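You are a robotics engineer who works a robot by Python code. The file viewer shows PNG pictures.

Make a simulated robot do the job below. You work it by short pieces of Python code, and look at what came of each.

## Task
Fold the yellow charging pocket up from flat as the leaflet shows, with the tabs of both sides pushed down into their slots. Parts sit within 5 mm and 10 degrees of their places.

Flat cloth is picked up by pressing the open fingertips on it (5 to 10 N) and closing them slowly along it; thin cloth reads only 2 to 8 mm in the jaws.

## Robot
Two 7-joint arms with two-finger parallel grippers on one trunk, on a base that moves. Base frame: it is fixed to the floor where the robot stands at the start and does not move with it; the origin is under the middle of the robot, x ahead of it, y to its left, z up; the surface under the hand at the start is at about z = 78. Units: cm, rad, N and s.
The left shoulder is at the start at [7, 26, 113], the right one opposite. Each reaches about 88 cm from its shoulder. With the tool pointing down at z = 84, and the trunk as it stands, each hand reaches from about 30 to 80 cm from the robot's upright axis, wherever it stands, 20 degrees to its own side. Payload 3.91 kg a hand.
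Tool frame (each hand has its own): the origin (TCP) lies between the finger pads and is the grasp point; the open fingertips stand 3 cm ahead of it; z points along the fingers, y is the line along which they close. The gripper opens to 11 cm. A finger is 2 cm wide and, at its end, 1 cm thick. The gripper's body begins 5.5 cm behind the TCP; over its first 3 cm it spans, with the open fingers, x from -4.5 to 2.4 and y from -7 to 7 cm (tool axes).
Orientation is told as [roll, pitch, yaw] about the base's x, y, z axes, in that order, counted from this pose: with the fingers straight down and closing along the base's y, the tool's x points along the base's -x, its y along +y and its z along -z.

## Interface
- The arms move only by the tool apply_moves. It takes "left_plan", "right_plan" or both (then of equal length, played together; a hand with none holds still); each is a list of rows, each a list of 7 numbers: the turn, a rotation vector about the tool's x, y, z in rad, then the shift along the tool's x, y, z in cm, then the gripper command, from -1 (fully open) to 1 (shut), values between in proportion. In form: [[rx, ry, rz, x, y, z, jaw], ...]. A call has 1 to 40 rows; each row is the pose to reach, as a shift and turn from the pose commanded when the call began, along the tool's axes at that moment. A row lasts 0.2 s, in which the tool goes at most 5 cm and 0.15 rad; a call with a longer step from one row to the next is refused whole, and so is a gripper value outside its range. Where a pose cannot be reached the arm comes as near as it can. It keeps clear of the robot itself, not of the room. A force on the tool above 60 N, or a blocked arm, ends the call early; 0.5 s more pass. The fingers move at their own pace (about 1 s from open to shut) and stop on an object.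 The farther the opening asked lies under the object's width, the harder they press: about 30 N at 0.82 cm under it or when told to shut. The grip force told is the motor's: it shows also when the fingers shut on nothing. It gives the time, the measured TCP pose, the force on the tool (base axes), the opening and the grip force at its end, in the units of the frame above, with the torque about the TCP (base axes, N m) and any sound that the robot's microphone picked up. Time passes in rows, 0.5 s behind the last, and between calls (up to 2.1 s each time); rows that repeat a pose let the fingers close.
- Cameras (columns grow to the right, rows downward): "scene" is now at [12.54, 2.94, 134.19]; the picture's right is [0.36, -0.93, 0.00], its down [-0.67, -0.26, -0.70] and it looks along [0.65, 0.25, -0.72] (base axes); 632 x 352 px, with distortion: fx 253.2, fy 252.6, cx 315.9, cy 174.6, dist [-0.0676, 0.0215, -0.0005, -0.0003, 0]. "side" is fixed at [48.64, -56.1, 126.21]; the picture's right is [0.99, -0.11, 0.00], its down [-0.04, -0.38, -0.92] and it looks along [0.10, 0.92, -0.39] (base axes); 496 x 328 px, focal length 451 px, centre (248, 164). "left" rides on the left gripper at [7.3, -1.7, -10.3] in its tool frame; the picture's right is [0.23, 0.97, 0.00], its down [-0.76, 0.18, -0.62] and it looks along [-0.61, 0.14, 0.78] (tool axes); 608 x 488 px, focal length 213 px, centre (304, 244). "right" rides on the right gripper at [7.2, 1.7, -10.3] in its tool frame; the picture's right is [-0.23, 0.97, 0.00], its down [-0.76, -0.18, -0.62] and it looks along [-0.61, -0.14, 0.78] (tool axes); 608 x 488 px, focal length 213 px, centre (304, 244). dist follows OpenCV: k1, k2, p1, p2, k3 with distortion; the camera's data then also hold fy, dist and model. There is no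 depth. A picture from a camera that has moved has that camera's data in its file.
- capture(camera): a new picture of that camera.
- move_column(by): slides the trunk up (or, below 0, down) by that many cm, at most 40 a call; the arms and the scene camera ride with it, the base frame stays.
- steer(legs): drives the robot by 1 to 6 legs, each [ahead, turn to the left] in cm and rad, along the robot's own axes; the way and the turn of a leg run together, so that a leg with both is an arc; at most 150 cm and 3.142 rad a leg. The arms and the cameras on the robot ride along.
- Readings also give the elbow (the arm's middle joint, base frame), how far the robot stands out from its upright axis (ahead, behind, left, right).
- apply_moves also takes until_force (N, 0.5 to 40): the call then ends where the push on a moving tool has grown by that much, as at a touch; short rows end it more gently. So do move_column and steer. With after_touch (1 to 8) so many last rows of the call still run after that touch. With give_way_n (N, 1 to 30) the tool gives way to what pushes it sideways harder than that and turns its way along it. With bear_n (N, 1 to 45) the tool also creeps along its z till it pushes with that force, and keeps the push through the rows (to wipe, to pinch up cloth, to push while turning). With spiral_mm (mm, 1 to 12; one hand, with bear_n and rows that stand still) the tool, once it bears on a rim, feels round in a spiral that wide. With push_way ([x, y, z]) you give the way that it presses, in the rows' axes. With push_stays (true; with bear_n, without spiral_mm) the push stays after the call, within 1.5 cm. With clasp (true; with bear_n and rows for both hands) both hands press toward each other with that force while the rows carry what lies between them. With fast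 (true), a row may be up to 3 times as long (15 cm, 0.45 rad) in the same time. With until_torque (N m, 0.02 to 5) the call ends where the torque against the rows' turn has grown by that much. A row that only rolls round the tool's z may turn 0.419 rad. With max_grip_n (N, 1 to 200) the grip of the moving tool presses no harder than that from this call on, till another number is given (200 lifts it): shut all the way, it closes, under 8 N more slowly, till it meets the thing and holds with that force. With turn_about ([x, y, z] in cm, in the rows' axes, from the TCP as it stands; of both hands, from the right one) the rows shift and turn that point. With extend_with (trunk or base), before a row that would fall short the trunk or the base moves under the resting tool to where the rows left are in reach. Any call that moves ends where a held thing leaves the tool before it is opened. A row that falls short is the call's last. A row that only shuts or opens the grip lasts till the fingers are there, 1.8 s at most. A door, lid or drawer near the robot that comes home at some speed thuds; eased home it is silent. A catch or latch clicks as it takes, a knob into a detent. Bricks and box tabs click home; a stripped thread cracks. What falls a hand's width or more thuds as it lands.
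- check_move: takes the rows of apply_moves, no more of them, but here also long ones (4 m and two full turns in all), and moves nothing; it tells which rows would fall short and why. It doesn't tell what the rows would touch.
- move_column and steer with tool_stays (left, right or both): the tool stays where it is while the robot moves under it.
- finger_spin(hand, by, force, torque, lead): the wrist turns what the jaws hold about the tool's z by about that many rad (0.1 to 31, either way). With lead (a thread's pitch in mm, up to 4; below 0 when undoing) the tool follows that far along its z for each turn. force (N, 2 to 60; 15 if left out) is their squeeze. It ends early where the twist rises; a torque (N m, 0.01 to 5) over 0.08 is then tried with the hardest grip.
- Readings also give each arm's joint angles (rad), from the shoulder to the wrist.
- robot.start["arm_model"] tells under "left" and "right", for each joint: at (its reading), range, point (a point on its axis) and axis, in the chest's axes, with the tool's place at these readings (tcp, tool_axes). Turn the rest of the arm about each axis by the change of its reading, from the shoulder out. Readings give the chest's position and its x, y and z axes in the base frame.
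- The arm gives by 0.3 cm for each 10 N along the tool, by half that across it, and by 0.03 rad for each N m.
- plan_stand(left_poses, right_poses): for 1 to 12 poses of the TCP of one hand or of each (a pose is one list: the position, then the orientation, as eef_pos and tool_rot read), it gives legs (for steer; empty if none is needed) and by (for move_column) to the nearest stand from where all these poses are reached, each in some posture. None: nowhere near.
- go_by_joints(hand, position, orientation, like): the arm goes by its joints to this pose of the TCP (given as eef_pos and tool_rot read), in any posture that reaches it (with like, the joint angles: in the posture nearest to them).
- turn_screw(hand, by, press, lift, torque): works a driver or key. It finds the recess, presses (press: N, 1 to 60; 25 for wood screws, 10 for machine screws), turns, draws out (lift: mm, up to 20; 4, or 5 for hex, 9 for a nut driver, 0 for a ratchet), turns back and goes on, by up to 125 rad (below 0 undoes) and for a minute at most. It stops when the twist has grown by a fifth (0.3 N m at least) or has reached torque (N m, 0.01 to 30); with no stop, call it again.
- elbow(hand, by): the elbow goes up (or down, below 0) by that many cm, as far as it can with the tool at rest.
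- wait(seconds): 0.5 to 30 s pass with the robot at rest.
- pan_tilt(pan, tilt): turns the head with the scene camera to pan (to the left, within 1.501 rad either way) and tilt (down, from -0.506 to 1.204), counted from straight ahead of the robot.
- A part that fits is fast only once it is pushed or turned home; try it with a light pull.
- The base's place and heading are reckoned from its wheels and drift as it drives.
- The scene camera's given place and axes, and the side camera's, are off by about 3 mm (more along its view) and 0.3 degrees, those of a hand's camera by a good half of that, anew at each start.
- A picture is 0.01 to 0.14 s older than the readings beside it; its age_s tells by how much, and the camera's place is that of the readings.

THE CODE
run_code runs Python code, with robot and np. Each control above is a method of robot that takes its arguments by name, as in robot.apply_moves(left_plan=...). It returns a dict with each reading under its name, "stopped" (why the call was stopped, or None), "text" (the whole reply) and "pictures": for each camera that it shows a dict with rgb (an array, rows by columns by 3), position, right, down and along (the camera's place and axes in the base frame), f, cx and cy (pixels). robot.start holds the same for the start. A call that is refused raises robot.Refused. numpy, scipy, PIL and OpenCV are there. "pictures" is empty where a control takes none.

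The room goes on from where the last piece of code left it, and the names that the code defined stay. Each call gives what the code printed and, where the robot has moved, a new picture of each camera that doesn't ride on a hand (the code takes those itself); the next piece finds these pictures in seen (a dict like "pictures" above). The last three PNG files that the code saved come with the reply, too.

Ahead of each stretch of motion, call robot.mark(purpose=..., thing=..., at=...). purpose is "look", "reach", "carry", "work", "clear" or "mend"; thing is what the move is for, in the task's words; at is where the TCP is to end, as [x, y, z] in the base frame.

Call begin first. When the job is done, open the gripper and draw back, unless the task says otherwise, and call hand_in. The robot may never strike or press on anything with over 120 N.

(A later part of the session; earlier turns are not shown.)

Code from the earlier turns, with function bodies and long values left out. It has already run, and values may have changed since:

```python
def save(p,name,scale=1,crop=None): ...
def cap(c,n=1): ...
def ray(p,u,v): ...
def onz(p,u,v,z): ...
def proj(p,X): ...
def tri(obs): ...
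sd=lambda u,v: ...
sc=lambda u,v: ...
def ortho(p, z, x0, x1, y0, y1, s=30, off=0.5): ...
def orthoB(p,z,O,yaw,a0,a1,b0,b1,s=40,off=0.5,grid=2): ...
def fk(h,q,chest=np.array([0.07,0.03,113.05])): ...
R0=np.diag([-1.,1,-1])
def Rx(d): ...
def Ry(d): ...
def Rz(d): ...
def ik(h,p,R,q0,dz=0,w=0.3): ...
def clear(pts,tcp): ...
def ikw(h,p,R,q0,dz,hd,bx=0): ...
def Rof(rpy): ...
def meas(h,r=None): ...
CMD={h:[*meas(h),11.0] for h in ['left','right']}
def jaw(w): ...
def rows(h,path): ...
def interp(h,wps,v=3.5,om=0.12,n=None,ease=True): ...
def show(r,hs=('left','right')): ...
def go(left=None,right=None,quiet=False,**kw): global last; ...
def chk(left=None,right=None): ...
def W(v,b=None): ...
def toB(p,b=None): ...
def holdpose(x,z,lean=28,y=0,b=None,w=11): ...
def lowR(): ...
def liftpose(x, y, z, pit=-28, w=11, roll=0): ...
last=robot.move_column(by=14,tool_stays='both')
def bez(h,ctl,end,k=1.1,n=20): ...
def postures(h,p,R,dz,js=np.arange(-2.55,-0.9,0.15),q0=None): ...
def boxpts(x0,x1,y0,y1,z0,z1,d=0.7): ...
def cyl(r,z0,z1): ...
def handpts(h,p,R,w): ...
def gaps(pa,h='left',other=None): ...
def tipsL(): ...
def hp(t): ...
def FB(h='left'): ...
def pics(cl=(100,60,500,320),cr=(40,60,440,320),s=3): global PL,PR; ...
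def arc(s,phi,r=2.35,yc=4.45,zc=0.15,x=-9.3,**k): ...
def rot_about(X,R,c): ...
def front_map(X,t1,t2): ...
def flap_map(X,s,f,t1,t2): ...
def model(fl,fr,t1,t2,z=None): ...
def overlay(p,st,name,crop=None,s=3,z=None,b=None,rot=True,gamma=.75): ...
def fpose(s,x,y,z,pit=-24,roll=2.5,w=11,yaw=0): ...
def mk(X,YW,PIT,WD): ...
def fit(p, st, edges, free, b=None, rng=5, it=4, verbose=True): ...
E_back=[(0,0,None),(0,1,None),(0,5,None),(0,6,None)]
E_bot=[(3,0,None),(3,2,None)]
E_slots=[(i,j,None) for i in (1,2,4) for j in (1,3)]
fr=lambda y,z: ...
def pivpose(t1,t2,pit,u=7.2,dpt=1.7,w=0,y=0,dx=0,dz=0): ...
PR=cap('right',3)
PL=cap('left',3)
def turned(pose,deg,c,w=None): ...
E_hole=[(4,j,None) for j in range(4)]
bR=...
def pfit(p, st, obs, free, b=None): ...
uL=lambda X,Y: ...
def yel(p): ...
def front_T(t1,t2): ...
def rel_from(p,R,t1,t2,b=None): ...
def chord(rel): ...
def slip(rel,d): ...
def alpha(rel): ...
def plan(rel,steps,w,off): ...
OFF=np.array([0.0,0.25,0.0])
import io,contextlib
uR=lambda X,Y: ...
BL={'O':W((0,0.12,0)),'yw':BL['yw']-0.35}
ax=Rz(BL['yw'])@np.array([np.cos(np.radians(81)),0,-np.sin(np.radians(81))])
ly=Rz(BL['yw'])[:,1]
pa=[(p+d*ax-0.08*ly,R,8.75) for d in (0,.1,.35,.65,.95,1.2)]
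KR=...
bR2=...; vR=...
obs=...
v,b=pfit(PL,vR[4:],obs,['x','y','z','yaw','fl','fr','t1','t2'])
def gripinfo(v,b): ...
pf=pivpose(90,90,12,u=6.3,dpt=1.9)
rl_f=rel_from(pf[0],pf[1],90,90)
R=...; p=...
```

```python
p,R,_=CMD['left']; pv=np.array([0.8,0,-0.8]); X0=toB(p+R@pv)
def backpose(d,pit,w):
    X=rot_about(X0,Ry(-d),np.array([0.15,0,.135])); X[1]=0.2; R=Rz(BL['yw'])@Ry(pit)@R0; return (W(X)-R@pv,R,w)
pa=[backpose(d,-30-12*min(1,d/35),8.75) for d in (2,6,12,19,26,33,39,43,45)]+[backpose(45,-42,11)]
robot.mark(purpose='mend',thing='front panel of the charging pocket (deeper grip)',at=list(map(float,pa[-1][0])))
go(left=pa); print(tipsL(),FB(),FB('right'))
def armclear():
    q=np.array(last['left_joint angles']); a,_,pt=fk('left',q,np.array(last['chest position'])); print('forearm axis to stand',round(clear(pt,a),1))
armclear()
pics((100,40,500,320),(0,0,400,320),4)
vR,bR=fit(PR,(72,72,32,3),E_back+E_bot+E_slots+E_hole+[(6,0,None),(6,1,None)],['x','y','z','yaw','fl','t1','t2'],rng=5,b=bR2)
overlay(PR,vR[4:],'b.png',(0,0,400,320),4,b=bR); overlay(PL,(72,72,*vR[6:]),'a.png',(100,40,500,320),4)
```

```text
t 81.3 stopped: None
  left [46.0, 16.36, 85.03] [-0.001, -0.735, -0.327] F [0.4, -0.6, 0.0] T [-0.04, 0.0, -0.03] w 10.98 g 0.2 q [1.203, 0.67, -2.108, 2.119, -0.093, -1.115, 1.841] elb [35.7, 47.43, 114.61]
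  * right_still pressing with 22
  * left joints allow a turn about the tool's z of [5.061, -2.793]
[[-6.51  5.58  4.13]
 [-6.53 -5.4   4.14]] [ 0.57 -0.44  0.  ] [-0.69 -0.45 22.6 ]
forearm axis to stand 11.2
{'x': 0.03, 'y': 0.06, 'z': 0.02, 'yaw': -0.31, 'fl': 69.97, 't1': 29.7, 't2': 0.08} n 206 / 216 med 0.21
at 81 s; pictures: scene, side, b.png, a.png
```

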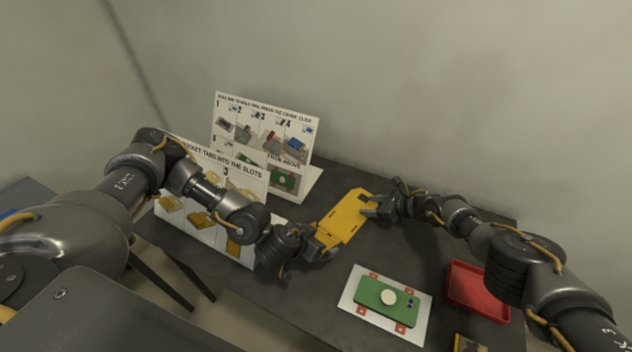

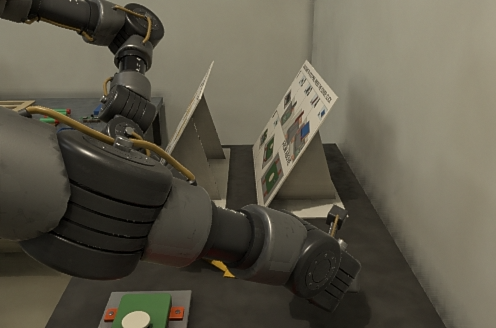

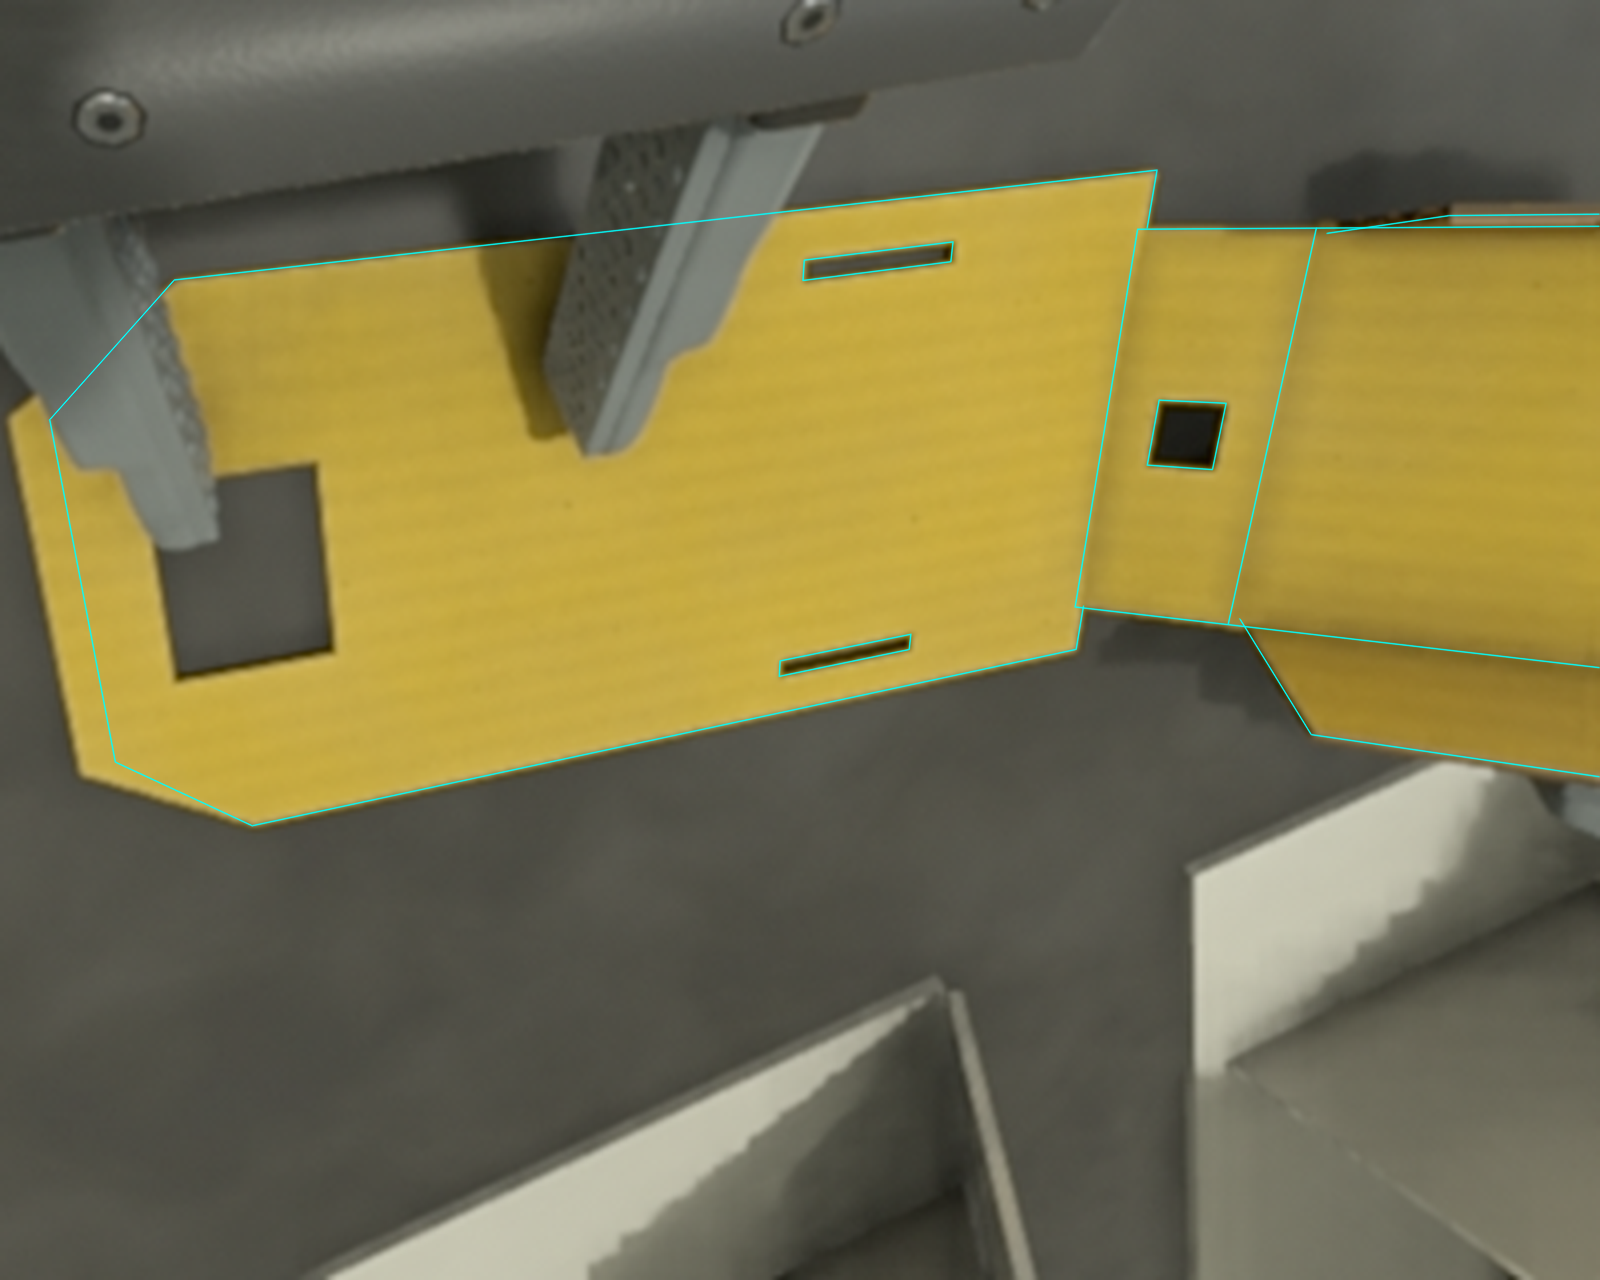

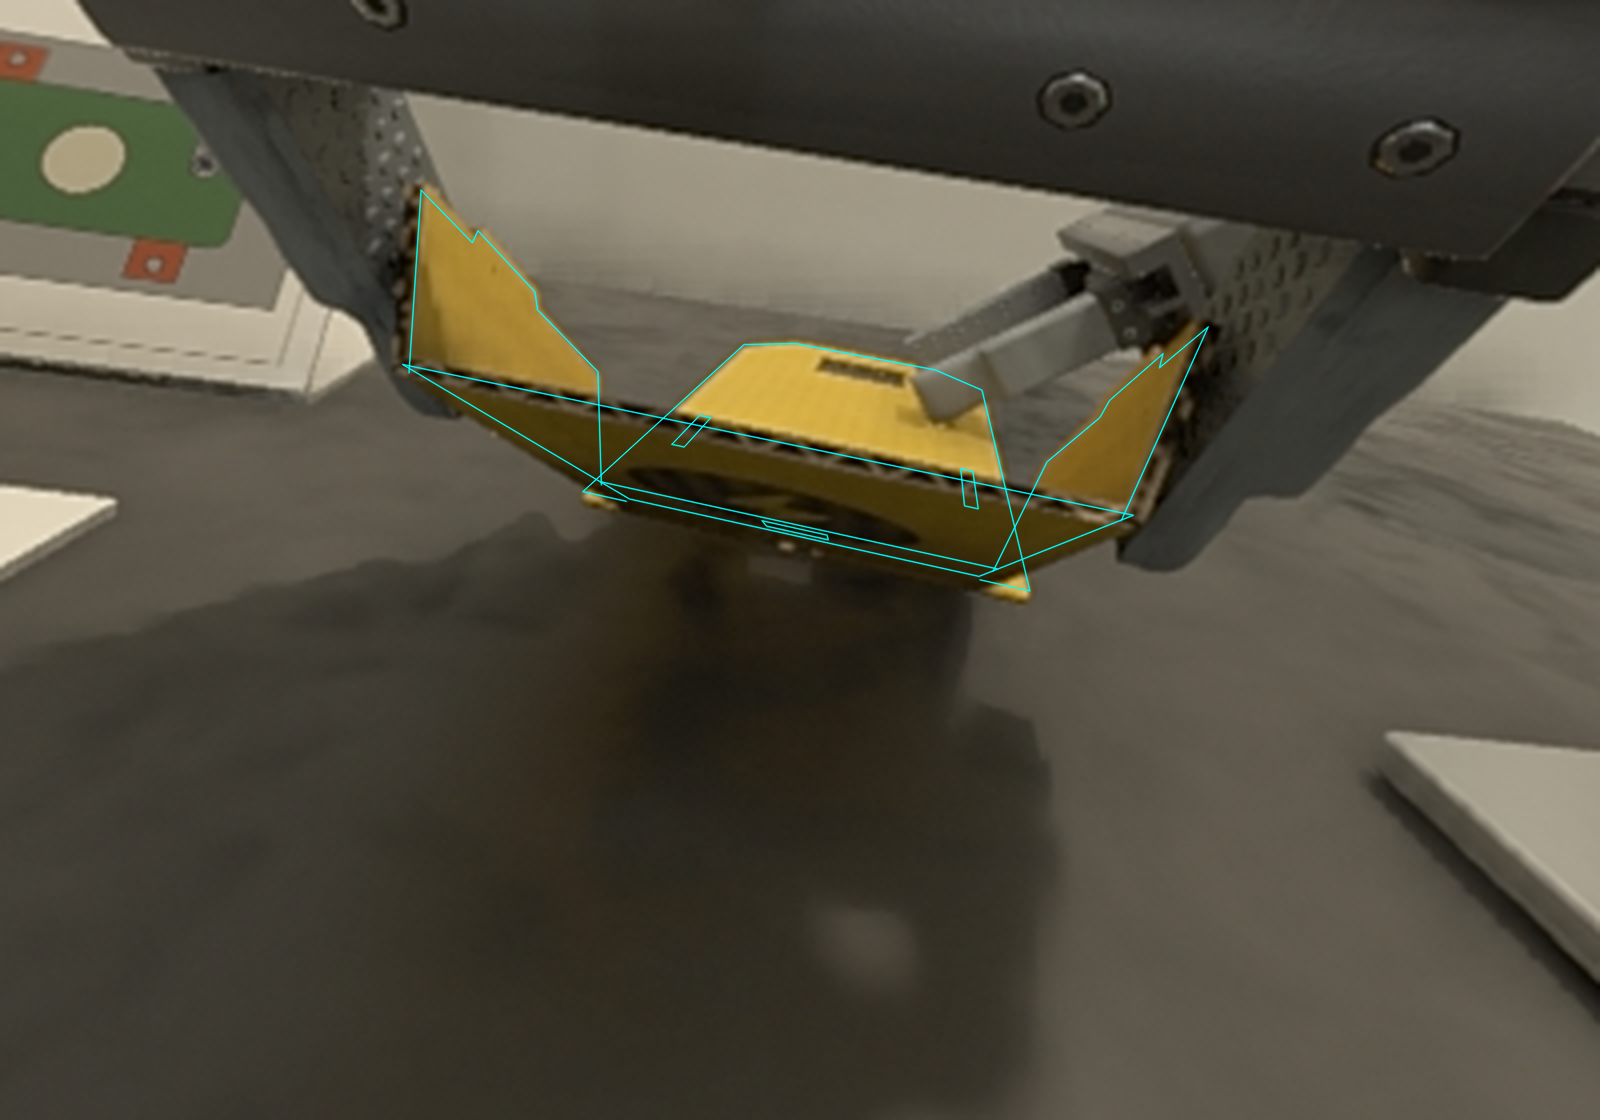

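```python
pf=pivpose(90,90,12,u=6.7,dpt=1.8); rl_f=rel_from(pf[0],pf[1],90,90)
rl0=slip(rl_f,100-alpha(rl_f)); rl0=(rl0[0]+np.array([0,0,-.35]),rl0[1]); rl0=slip(rl0,74-100)
OFF=np.array([0.05,0.12,0.0])
tg,_=plan(rl0,[(30,0,-44)],11,OFF); gaps(tg)
go(left=interp('left',tg,v=.5)); print(tipsL(),FB(),FB('right')); armclear()
pics((100,40,500,320),(0,0,400,320),4)
vR,bR=fit(PR,(72,72,28,0),E_back+E_bot+E_slots+E_hole+[(6,0,None),(6,1,None)],['x','y','z','yaw','fl','t1','t2'],rng=5,b=bR)
rl=gripinfo(vR,BL); overlay(PL,(72,72,*vR[6:]),'a.png',(100,40,500,320),4)
```

```text
30 0 -44 chord [ 0.07 -1.35] [-1.    2.37] tcp [-9.52  0.    5.36]
stand/other hand/table
 [[ 4.77]
 [17.04]
 [ 2.51]]
t 82.9 stopped: None
  left [44.43, 16.72, 83.44] [-0.001, -0.772, -0.328] F [1.1, 0.5, -0.9] T [0.0, -0.04, 0.01] w 10.97 g 0.0 q [1.08, 0.691, -2.162, 2.11, 0.377, -1.124, 1.414] elb [33.36, 48.13, 111.06]
  * right_still pressing with 22
  * left joints allow a turn about the tool's z of [4.712, -2.967]
[[-8.    5.41  2.59]
 [-8.03 -5.56  2.6 ]] [ 0.88  0.83 -0.9 ] [ 0.48 -0.79 22.  ]
forearm axis to stand 11.5
{'x': 0.0, 'y': -0.01, 'z': 0.0, 'yaw': 0.02, 'fl': 69.55, 't1': 28.39, 't2': -1.12} n 207 / 216 med 0.29
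alpha 71.49987779171782 len 4.46 corner in tool [ 0.71  0.07 -1.22] tcp in front [-10.77  -0.07   0.42]
at 83 s; pictures: scene, side, b.png, a.png
```

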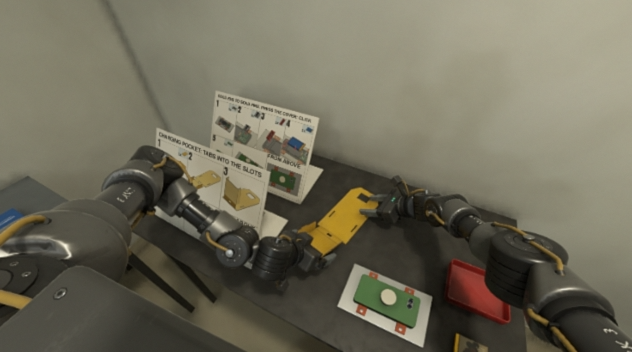

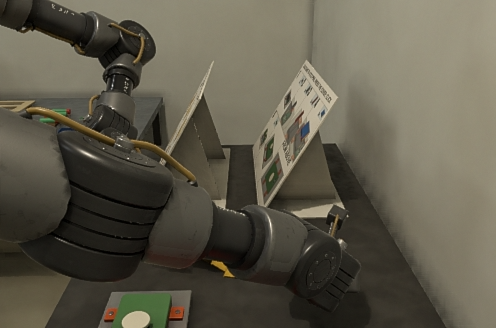

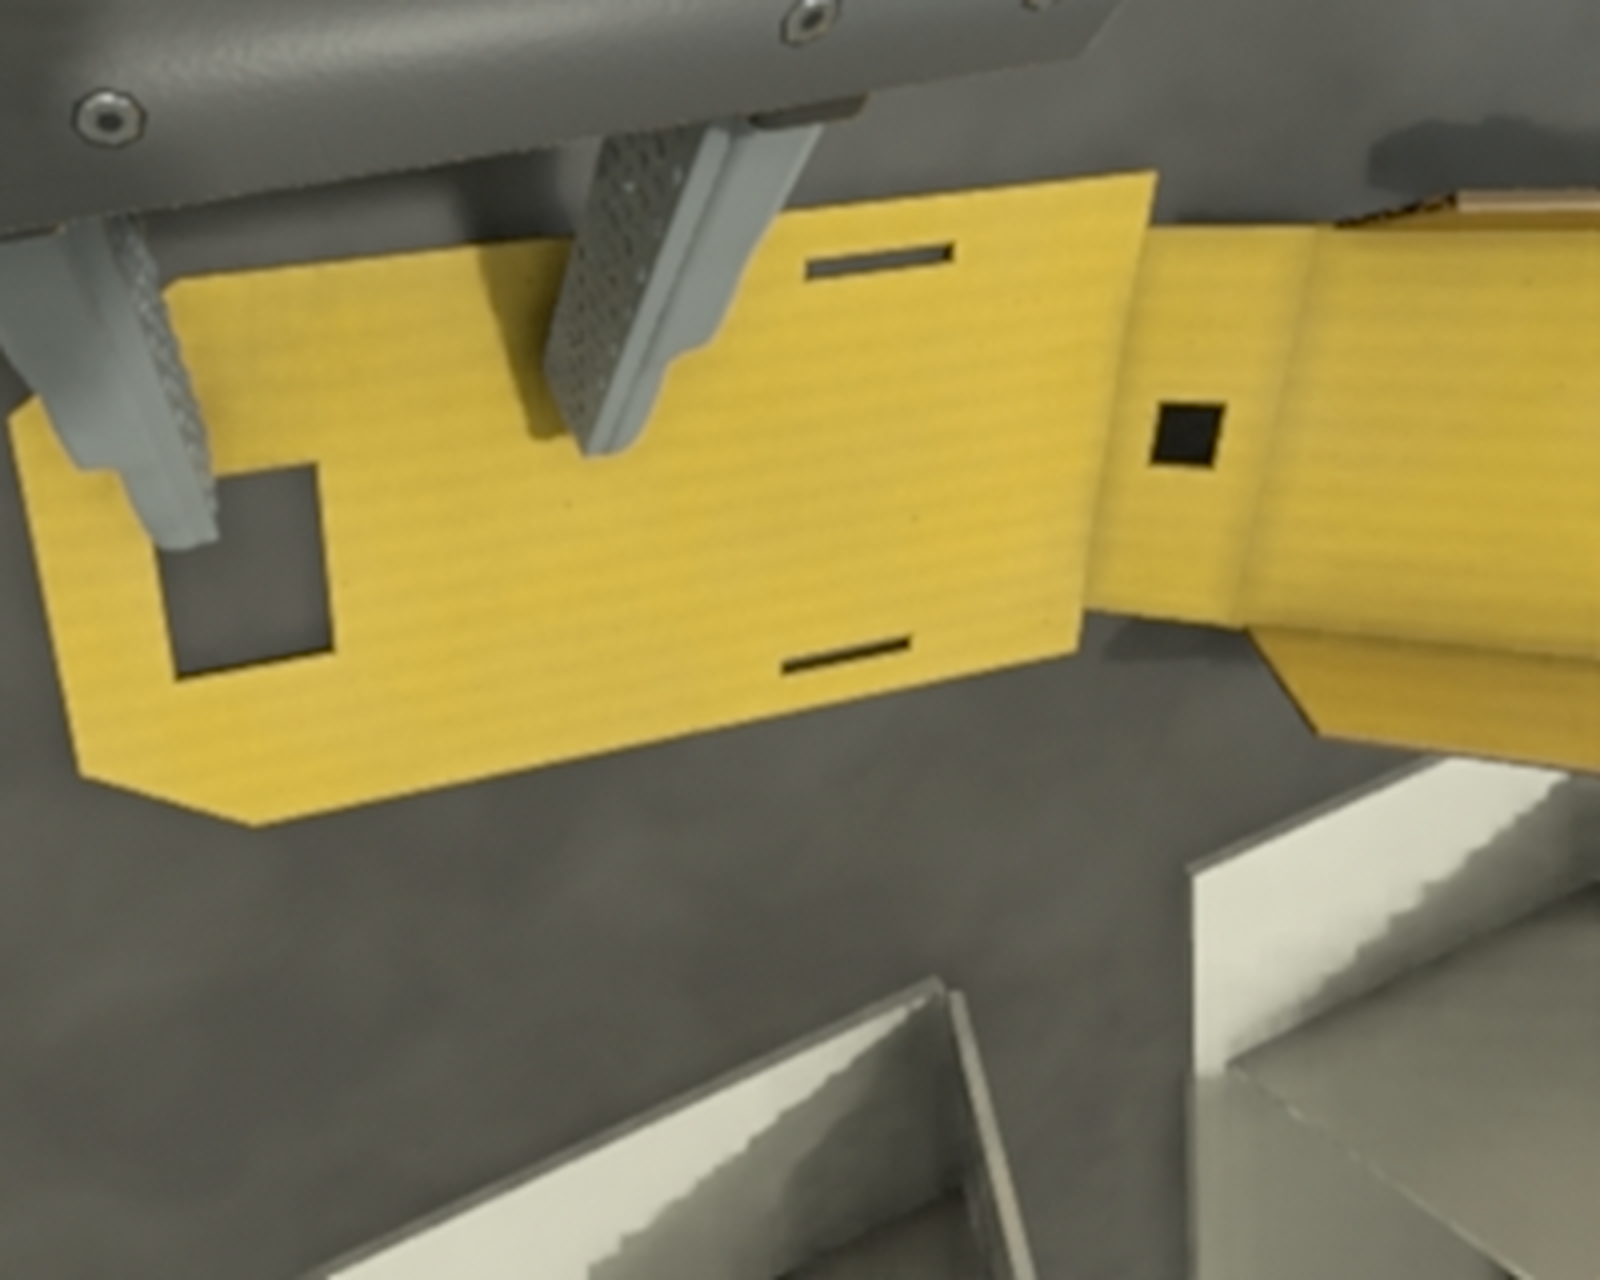

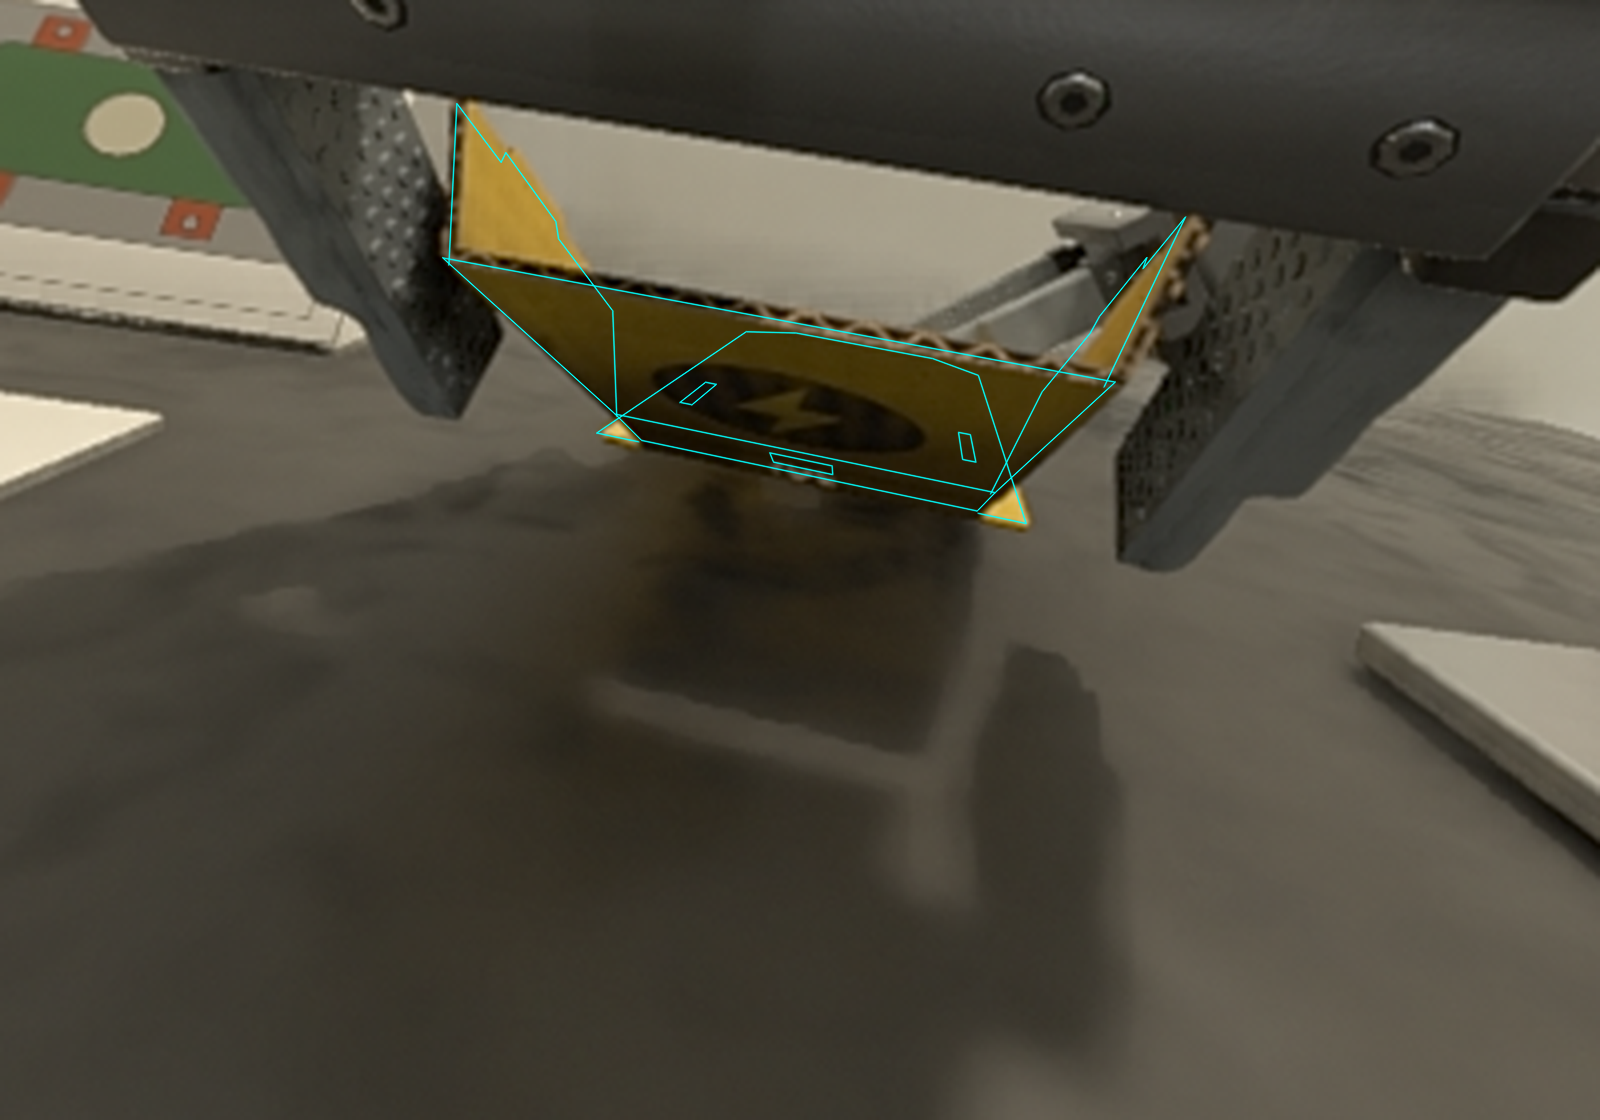

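```python
OFF=np.array([0.05,0.05,0.0])
tg,_=plan(rl0,[(28,0,-44)],11,OFF)
go(left=[tg[0],(tg[0][0],tg[0][1],8.5)],max_grip_n=10); print(tipsL(),FB(),FB('right'))
pics((100,40,500,320),(0,0,400,320),4)
vR,bR=fit(PR,(92,92,28,0),E_back+E_bot+E_slots+E_hole+[(6,0,None),(6,1,None)],['x','y','z','yaw','fl','t1','t2'],rng=5,b=bR)
overlay(PL,(92,92,28.5,0),'a.png',(100,40,500,320),4,z=0.0); rl=gripinfo([0]*6+[28.5,0],BL)
```

```text
28 0 -44 chord [ 0.13 -1.33] [-1.    2.15] tcp [-9.69  0.    5.05]
t 85.0 stopped: None
  left [44.32, 16.92, 83.04] [0.001, -0.777, -0.323] F [0.3, 1.6, 0.7] T [-0.01, -0.03, 0.08] w 9.17 g 8.3 q [1.065, 0.689, -2.168, 2.105, 0.417, -1.122, 1.381] elb [32.97, 48.16, 110.78]
  * right_still pressing with 22
  * left joints allow a turn about the tool's z of [4.712, -2.967]
[[-8.19  4.68  2.2 ]
 [-8.16 -4.49  2.2 ]] [-0.23  1.61  0.7 ] [-0.32 -0.   23.3 ]
{'x': -0.0, 'y': -0.08, 'z': 0.01, 'yaw': 0.23, 'fl': 90.19, 't1': 27.01, 't2': 1.22} n 207 / 216 med 0.3
alpha 73.01857339164108 len 3.79 corner in tool [ 0.11 -0.08 -1.46] tcp in front [-10.73   0.08  -0.19]
at 85 s; pictures: scene, side, b.png, a.png
```

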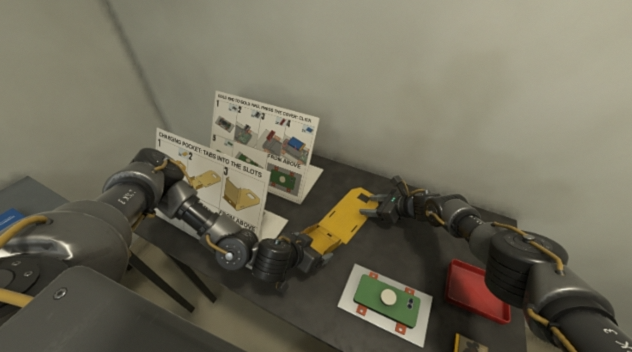

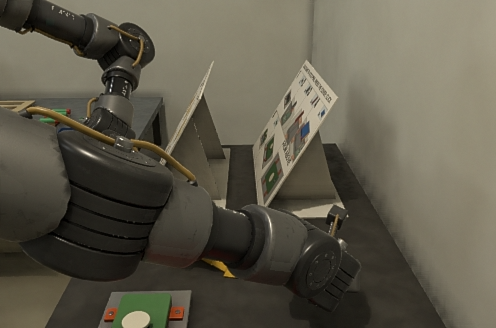

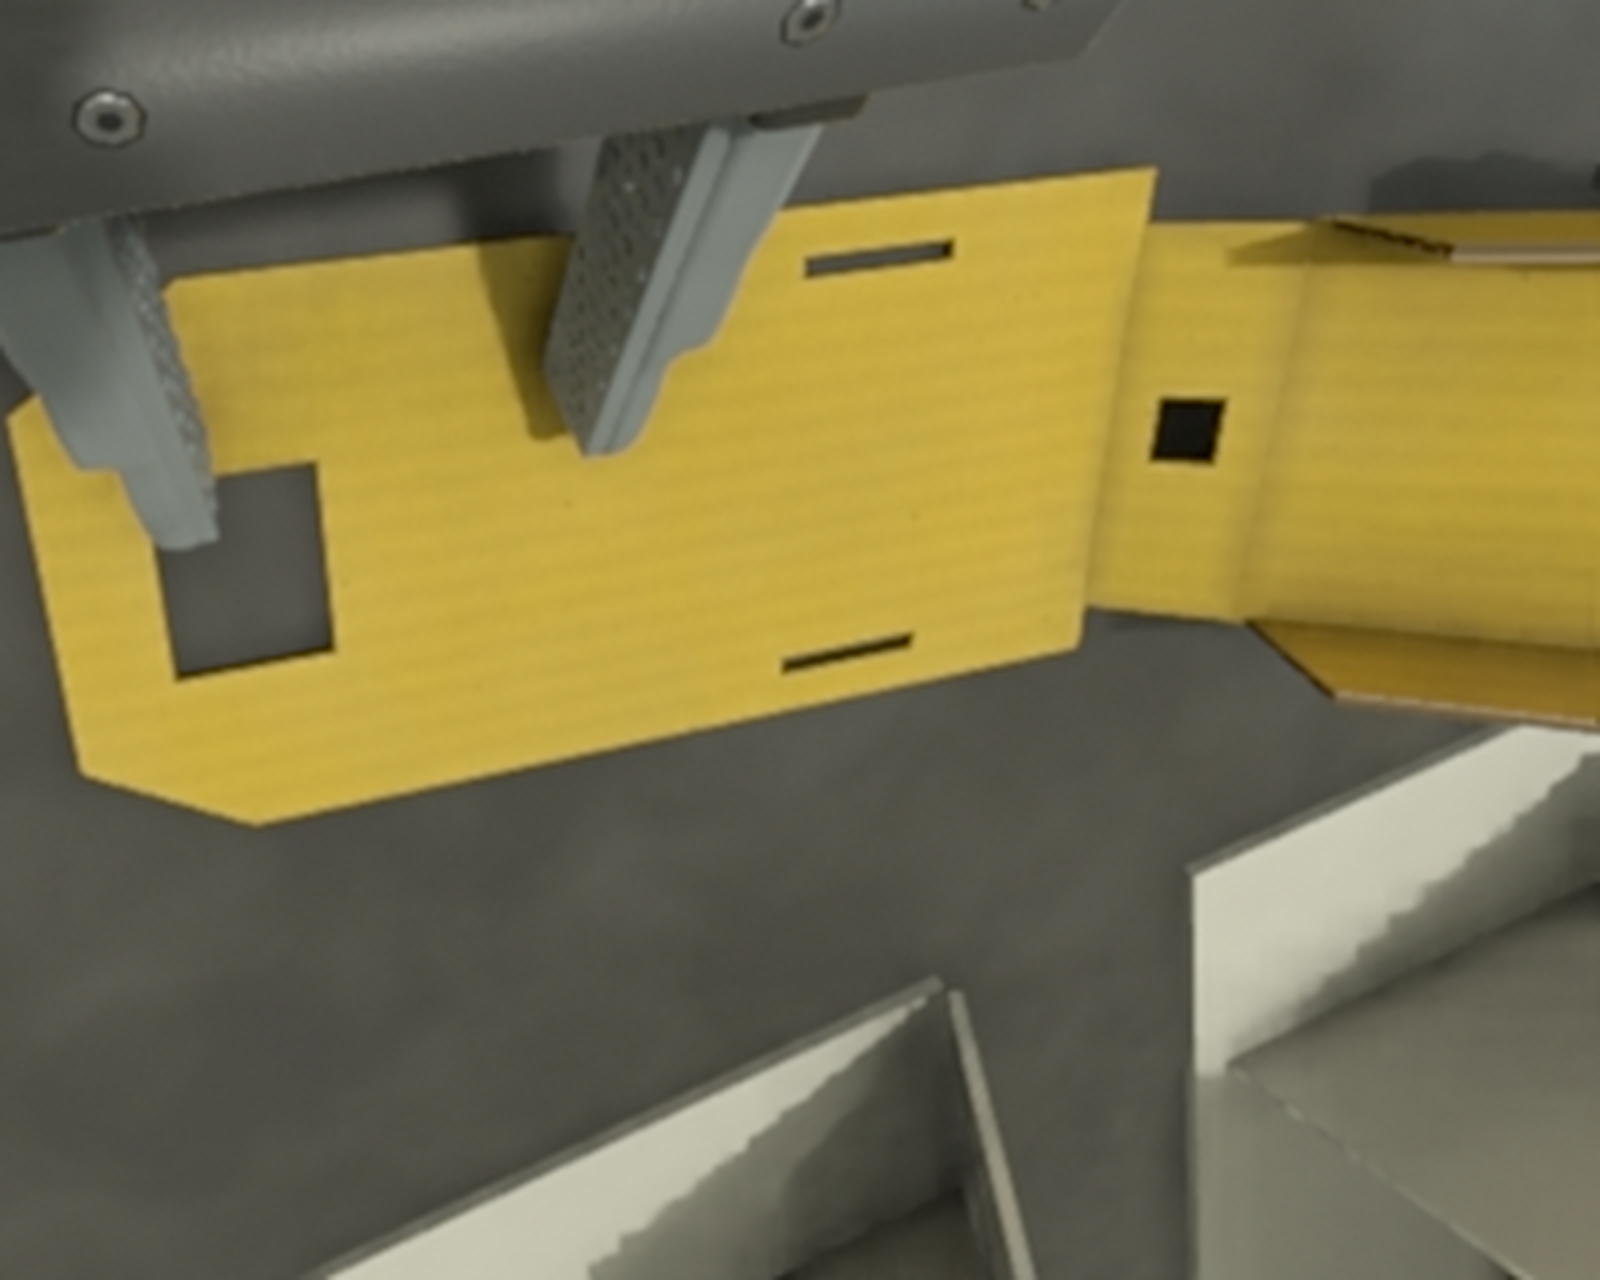

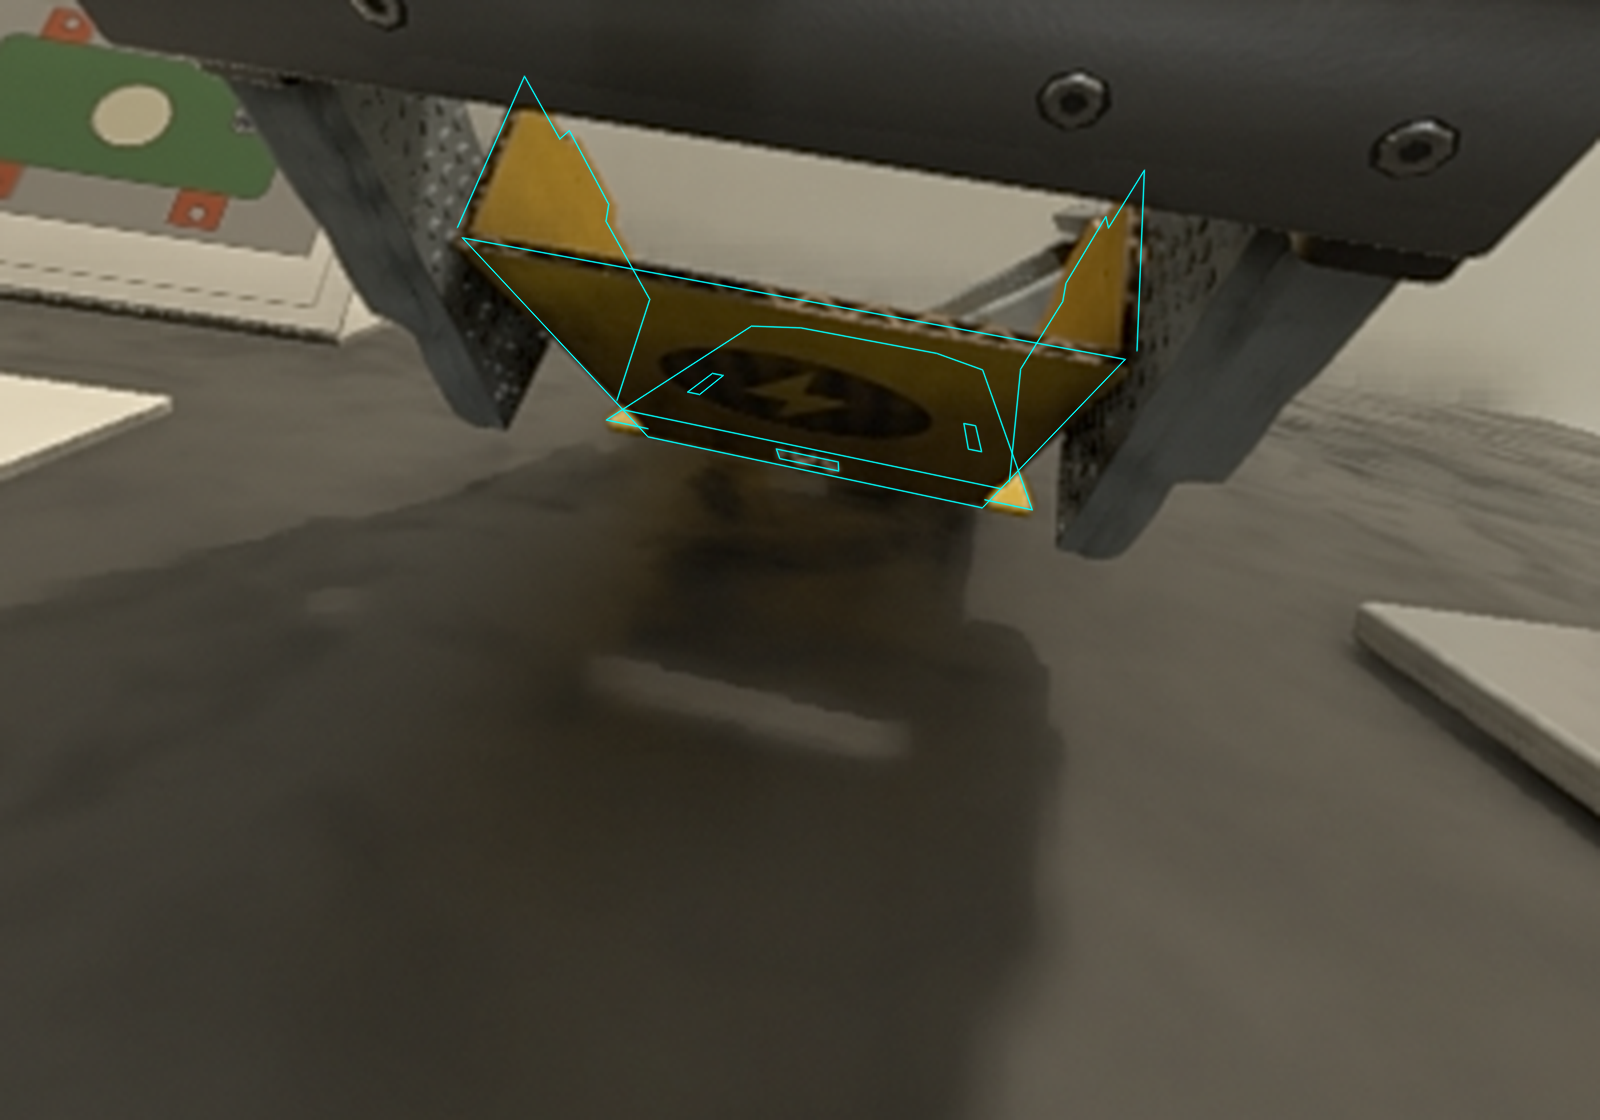

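```python
OFF=np.array([0.0,0.17,0.0])
st=[(a,0,-44+4*(a-28.5)/64.5) for a in (31,36,43,51,59,67,75,82,88,91,93)]
pa,rl1=plan(rl,st,8.5,OFF); chk(left=pa)
robot.mark(purpose='work',thing='bottom and front of the charging pocket',at=list(map(float,pa[-1][0])))
go(left=pa); print(tipsL(),FB(),FB('right')); armclear()
pics((100,40,500,320),(0,0,400,320),4)
```

```text
31 0 -43.84496124031008 chord [ 0.05 -1.47] [-1.    2.39] tcp [-9.34  0.    5.44]
36 0 -43.53488372093023 chord [-0.12 -1.51] [-0.95  2.99] tcp [-8.85  0.    6.18]
43 0 -43.10077519379845 chord [-0.38 -1.54] [-0.69  3.  ] tcp [-8.07  0.    7.14]
51 0 -42.604651162790695 chord [-0.68 -1.54] [-0.39  3.  ] tcp [-7.05  0.    8.1 ]
59 0 -42.10852713178294 chord [-0.98 -1.51] [-0.09  3.  ] tcp [-5.9   0.    8.91]
67 0 -41.6124031007752 chord [-1.   -0.54] [0.19 2.99] tcp [-4.68  0.    9.54]
75 0 -41.116279069767444 chord [-1.    0.05] [0.45 3.  ] tcp [-3.44  0.    9.97]
82 0 -40.68217054263566 chord [-1.    0.42] [0.65 3.  ] tcp [-2.34  0.   10.2 ]
88 0 -40.310077519379846 chord [-1.    0.68] [0.84 3.  ] tcp [-1.41  0.   10.29]
91 0 -40.12403100775194 chord [-1.    0.78] [0.93 3.  ] tcp [-0.94  0.   10.3 ]
93 0 -40.0 chord [-0.99  0.86] [1. 3.] tcp [-0.63  0.   10.29]
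every row is in reach
t 87.6 stopped: None
  left [52.79, 14.08, 88.19] [-0.001, -0.694, -0.329] F [-1.6, 0.0, -5.2] T [0.02, 0.12, -0.04] w 9.16 g 8.3 q [1.304, 0.572, -1.89, 1.977, -0.658, -0.93, 2.251] elb [38.93, 43.82, 117.25]
  * right_still pressing with 22
  * left joints allow a turn about the tool's z of [5.585, -2.967]
[[ 0.54  4.68  7.24]
 [ 0.5  -4.48  7.25]] [-1.52 -0.51 -5.2 ] [-0.82 -0.07 23.1 ]
forearm axis to stand 9.0
at 88 s; pictures: scene, side, a.png, b.png
```

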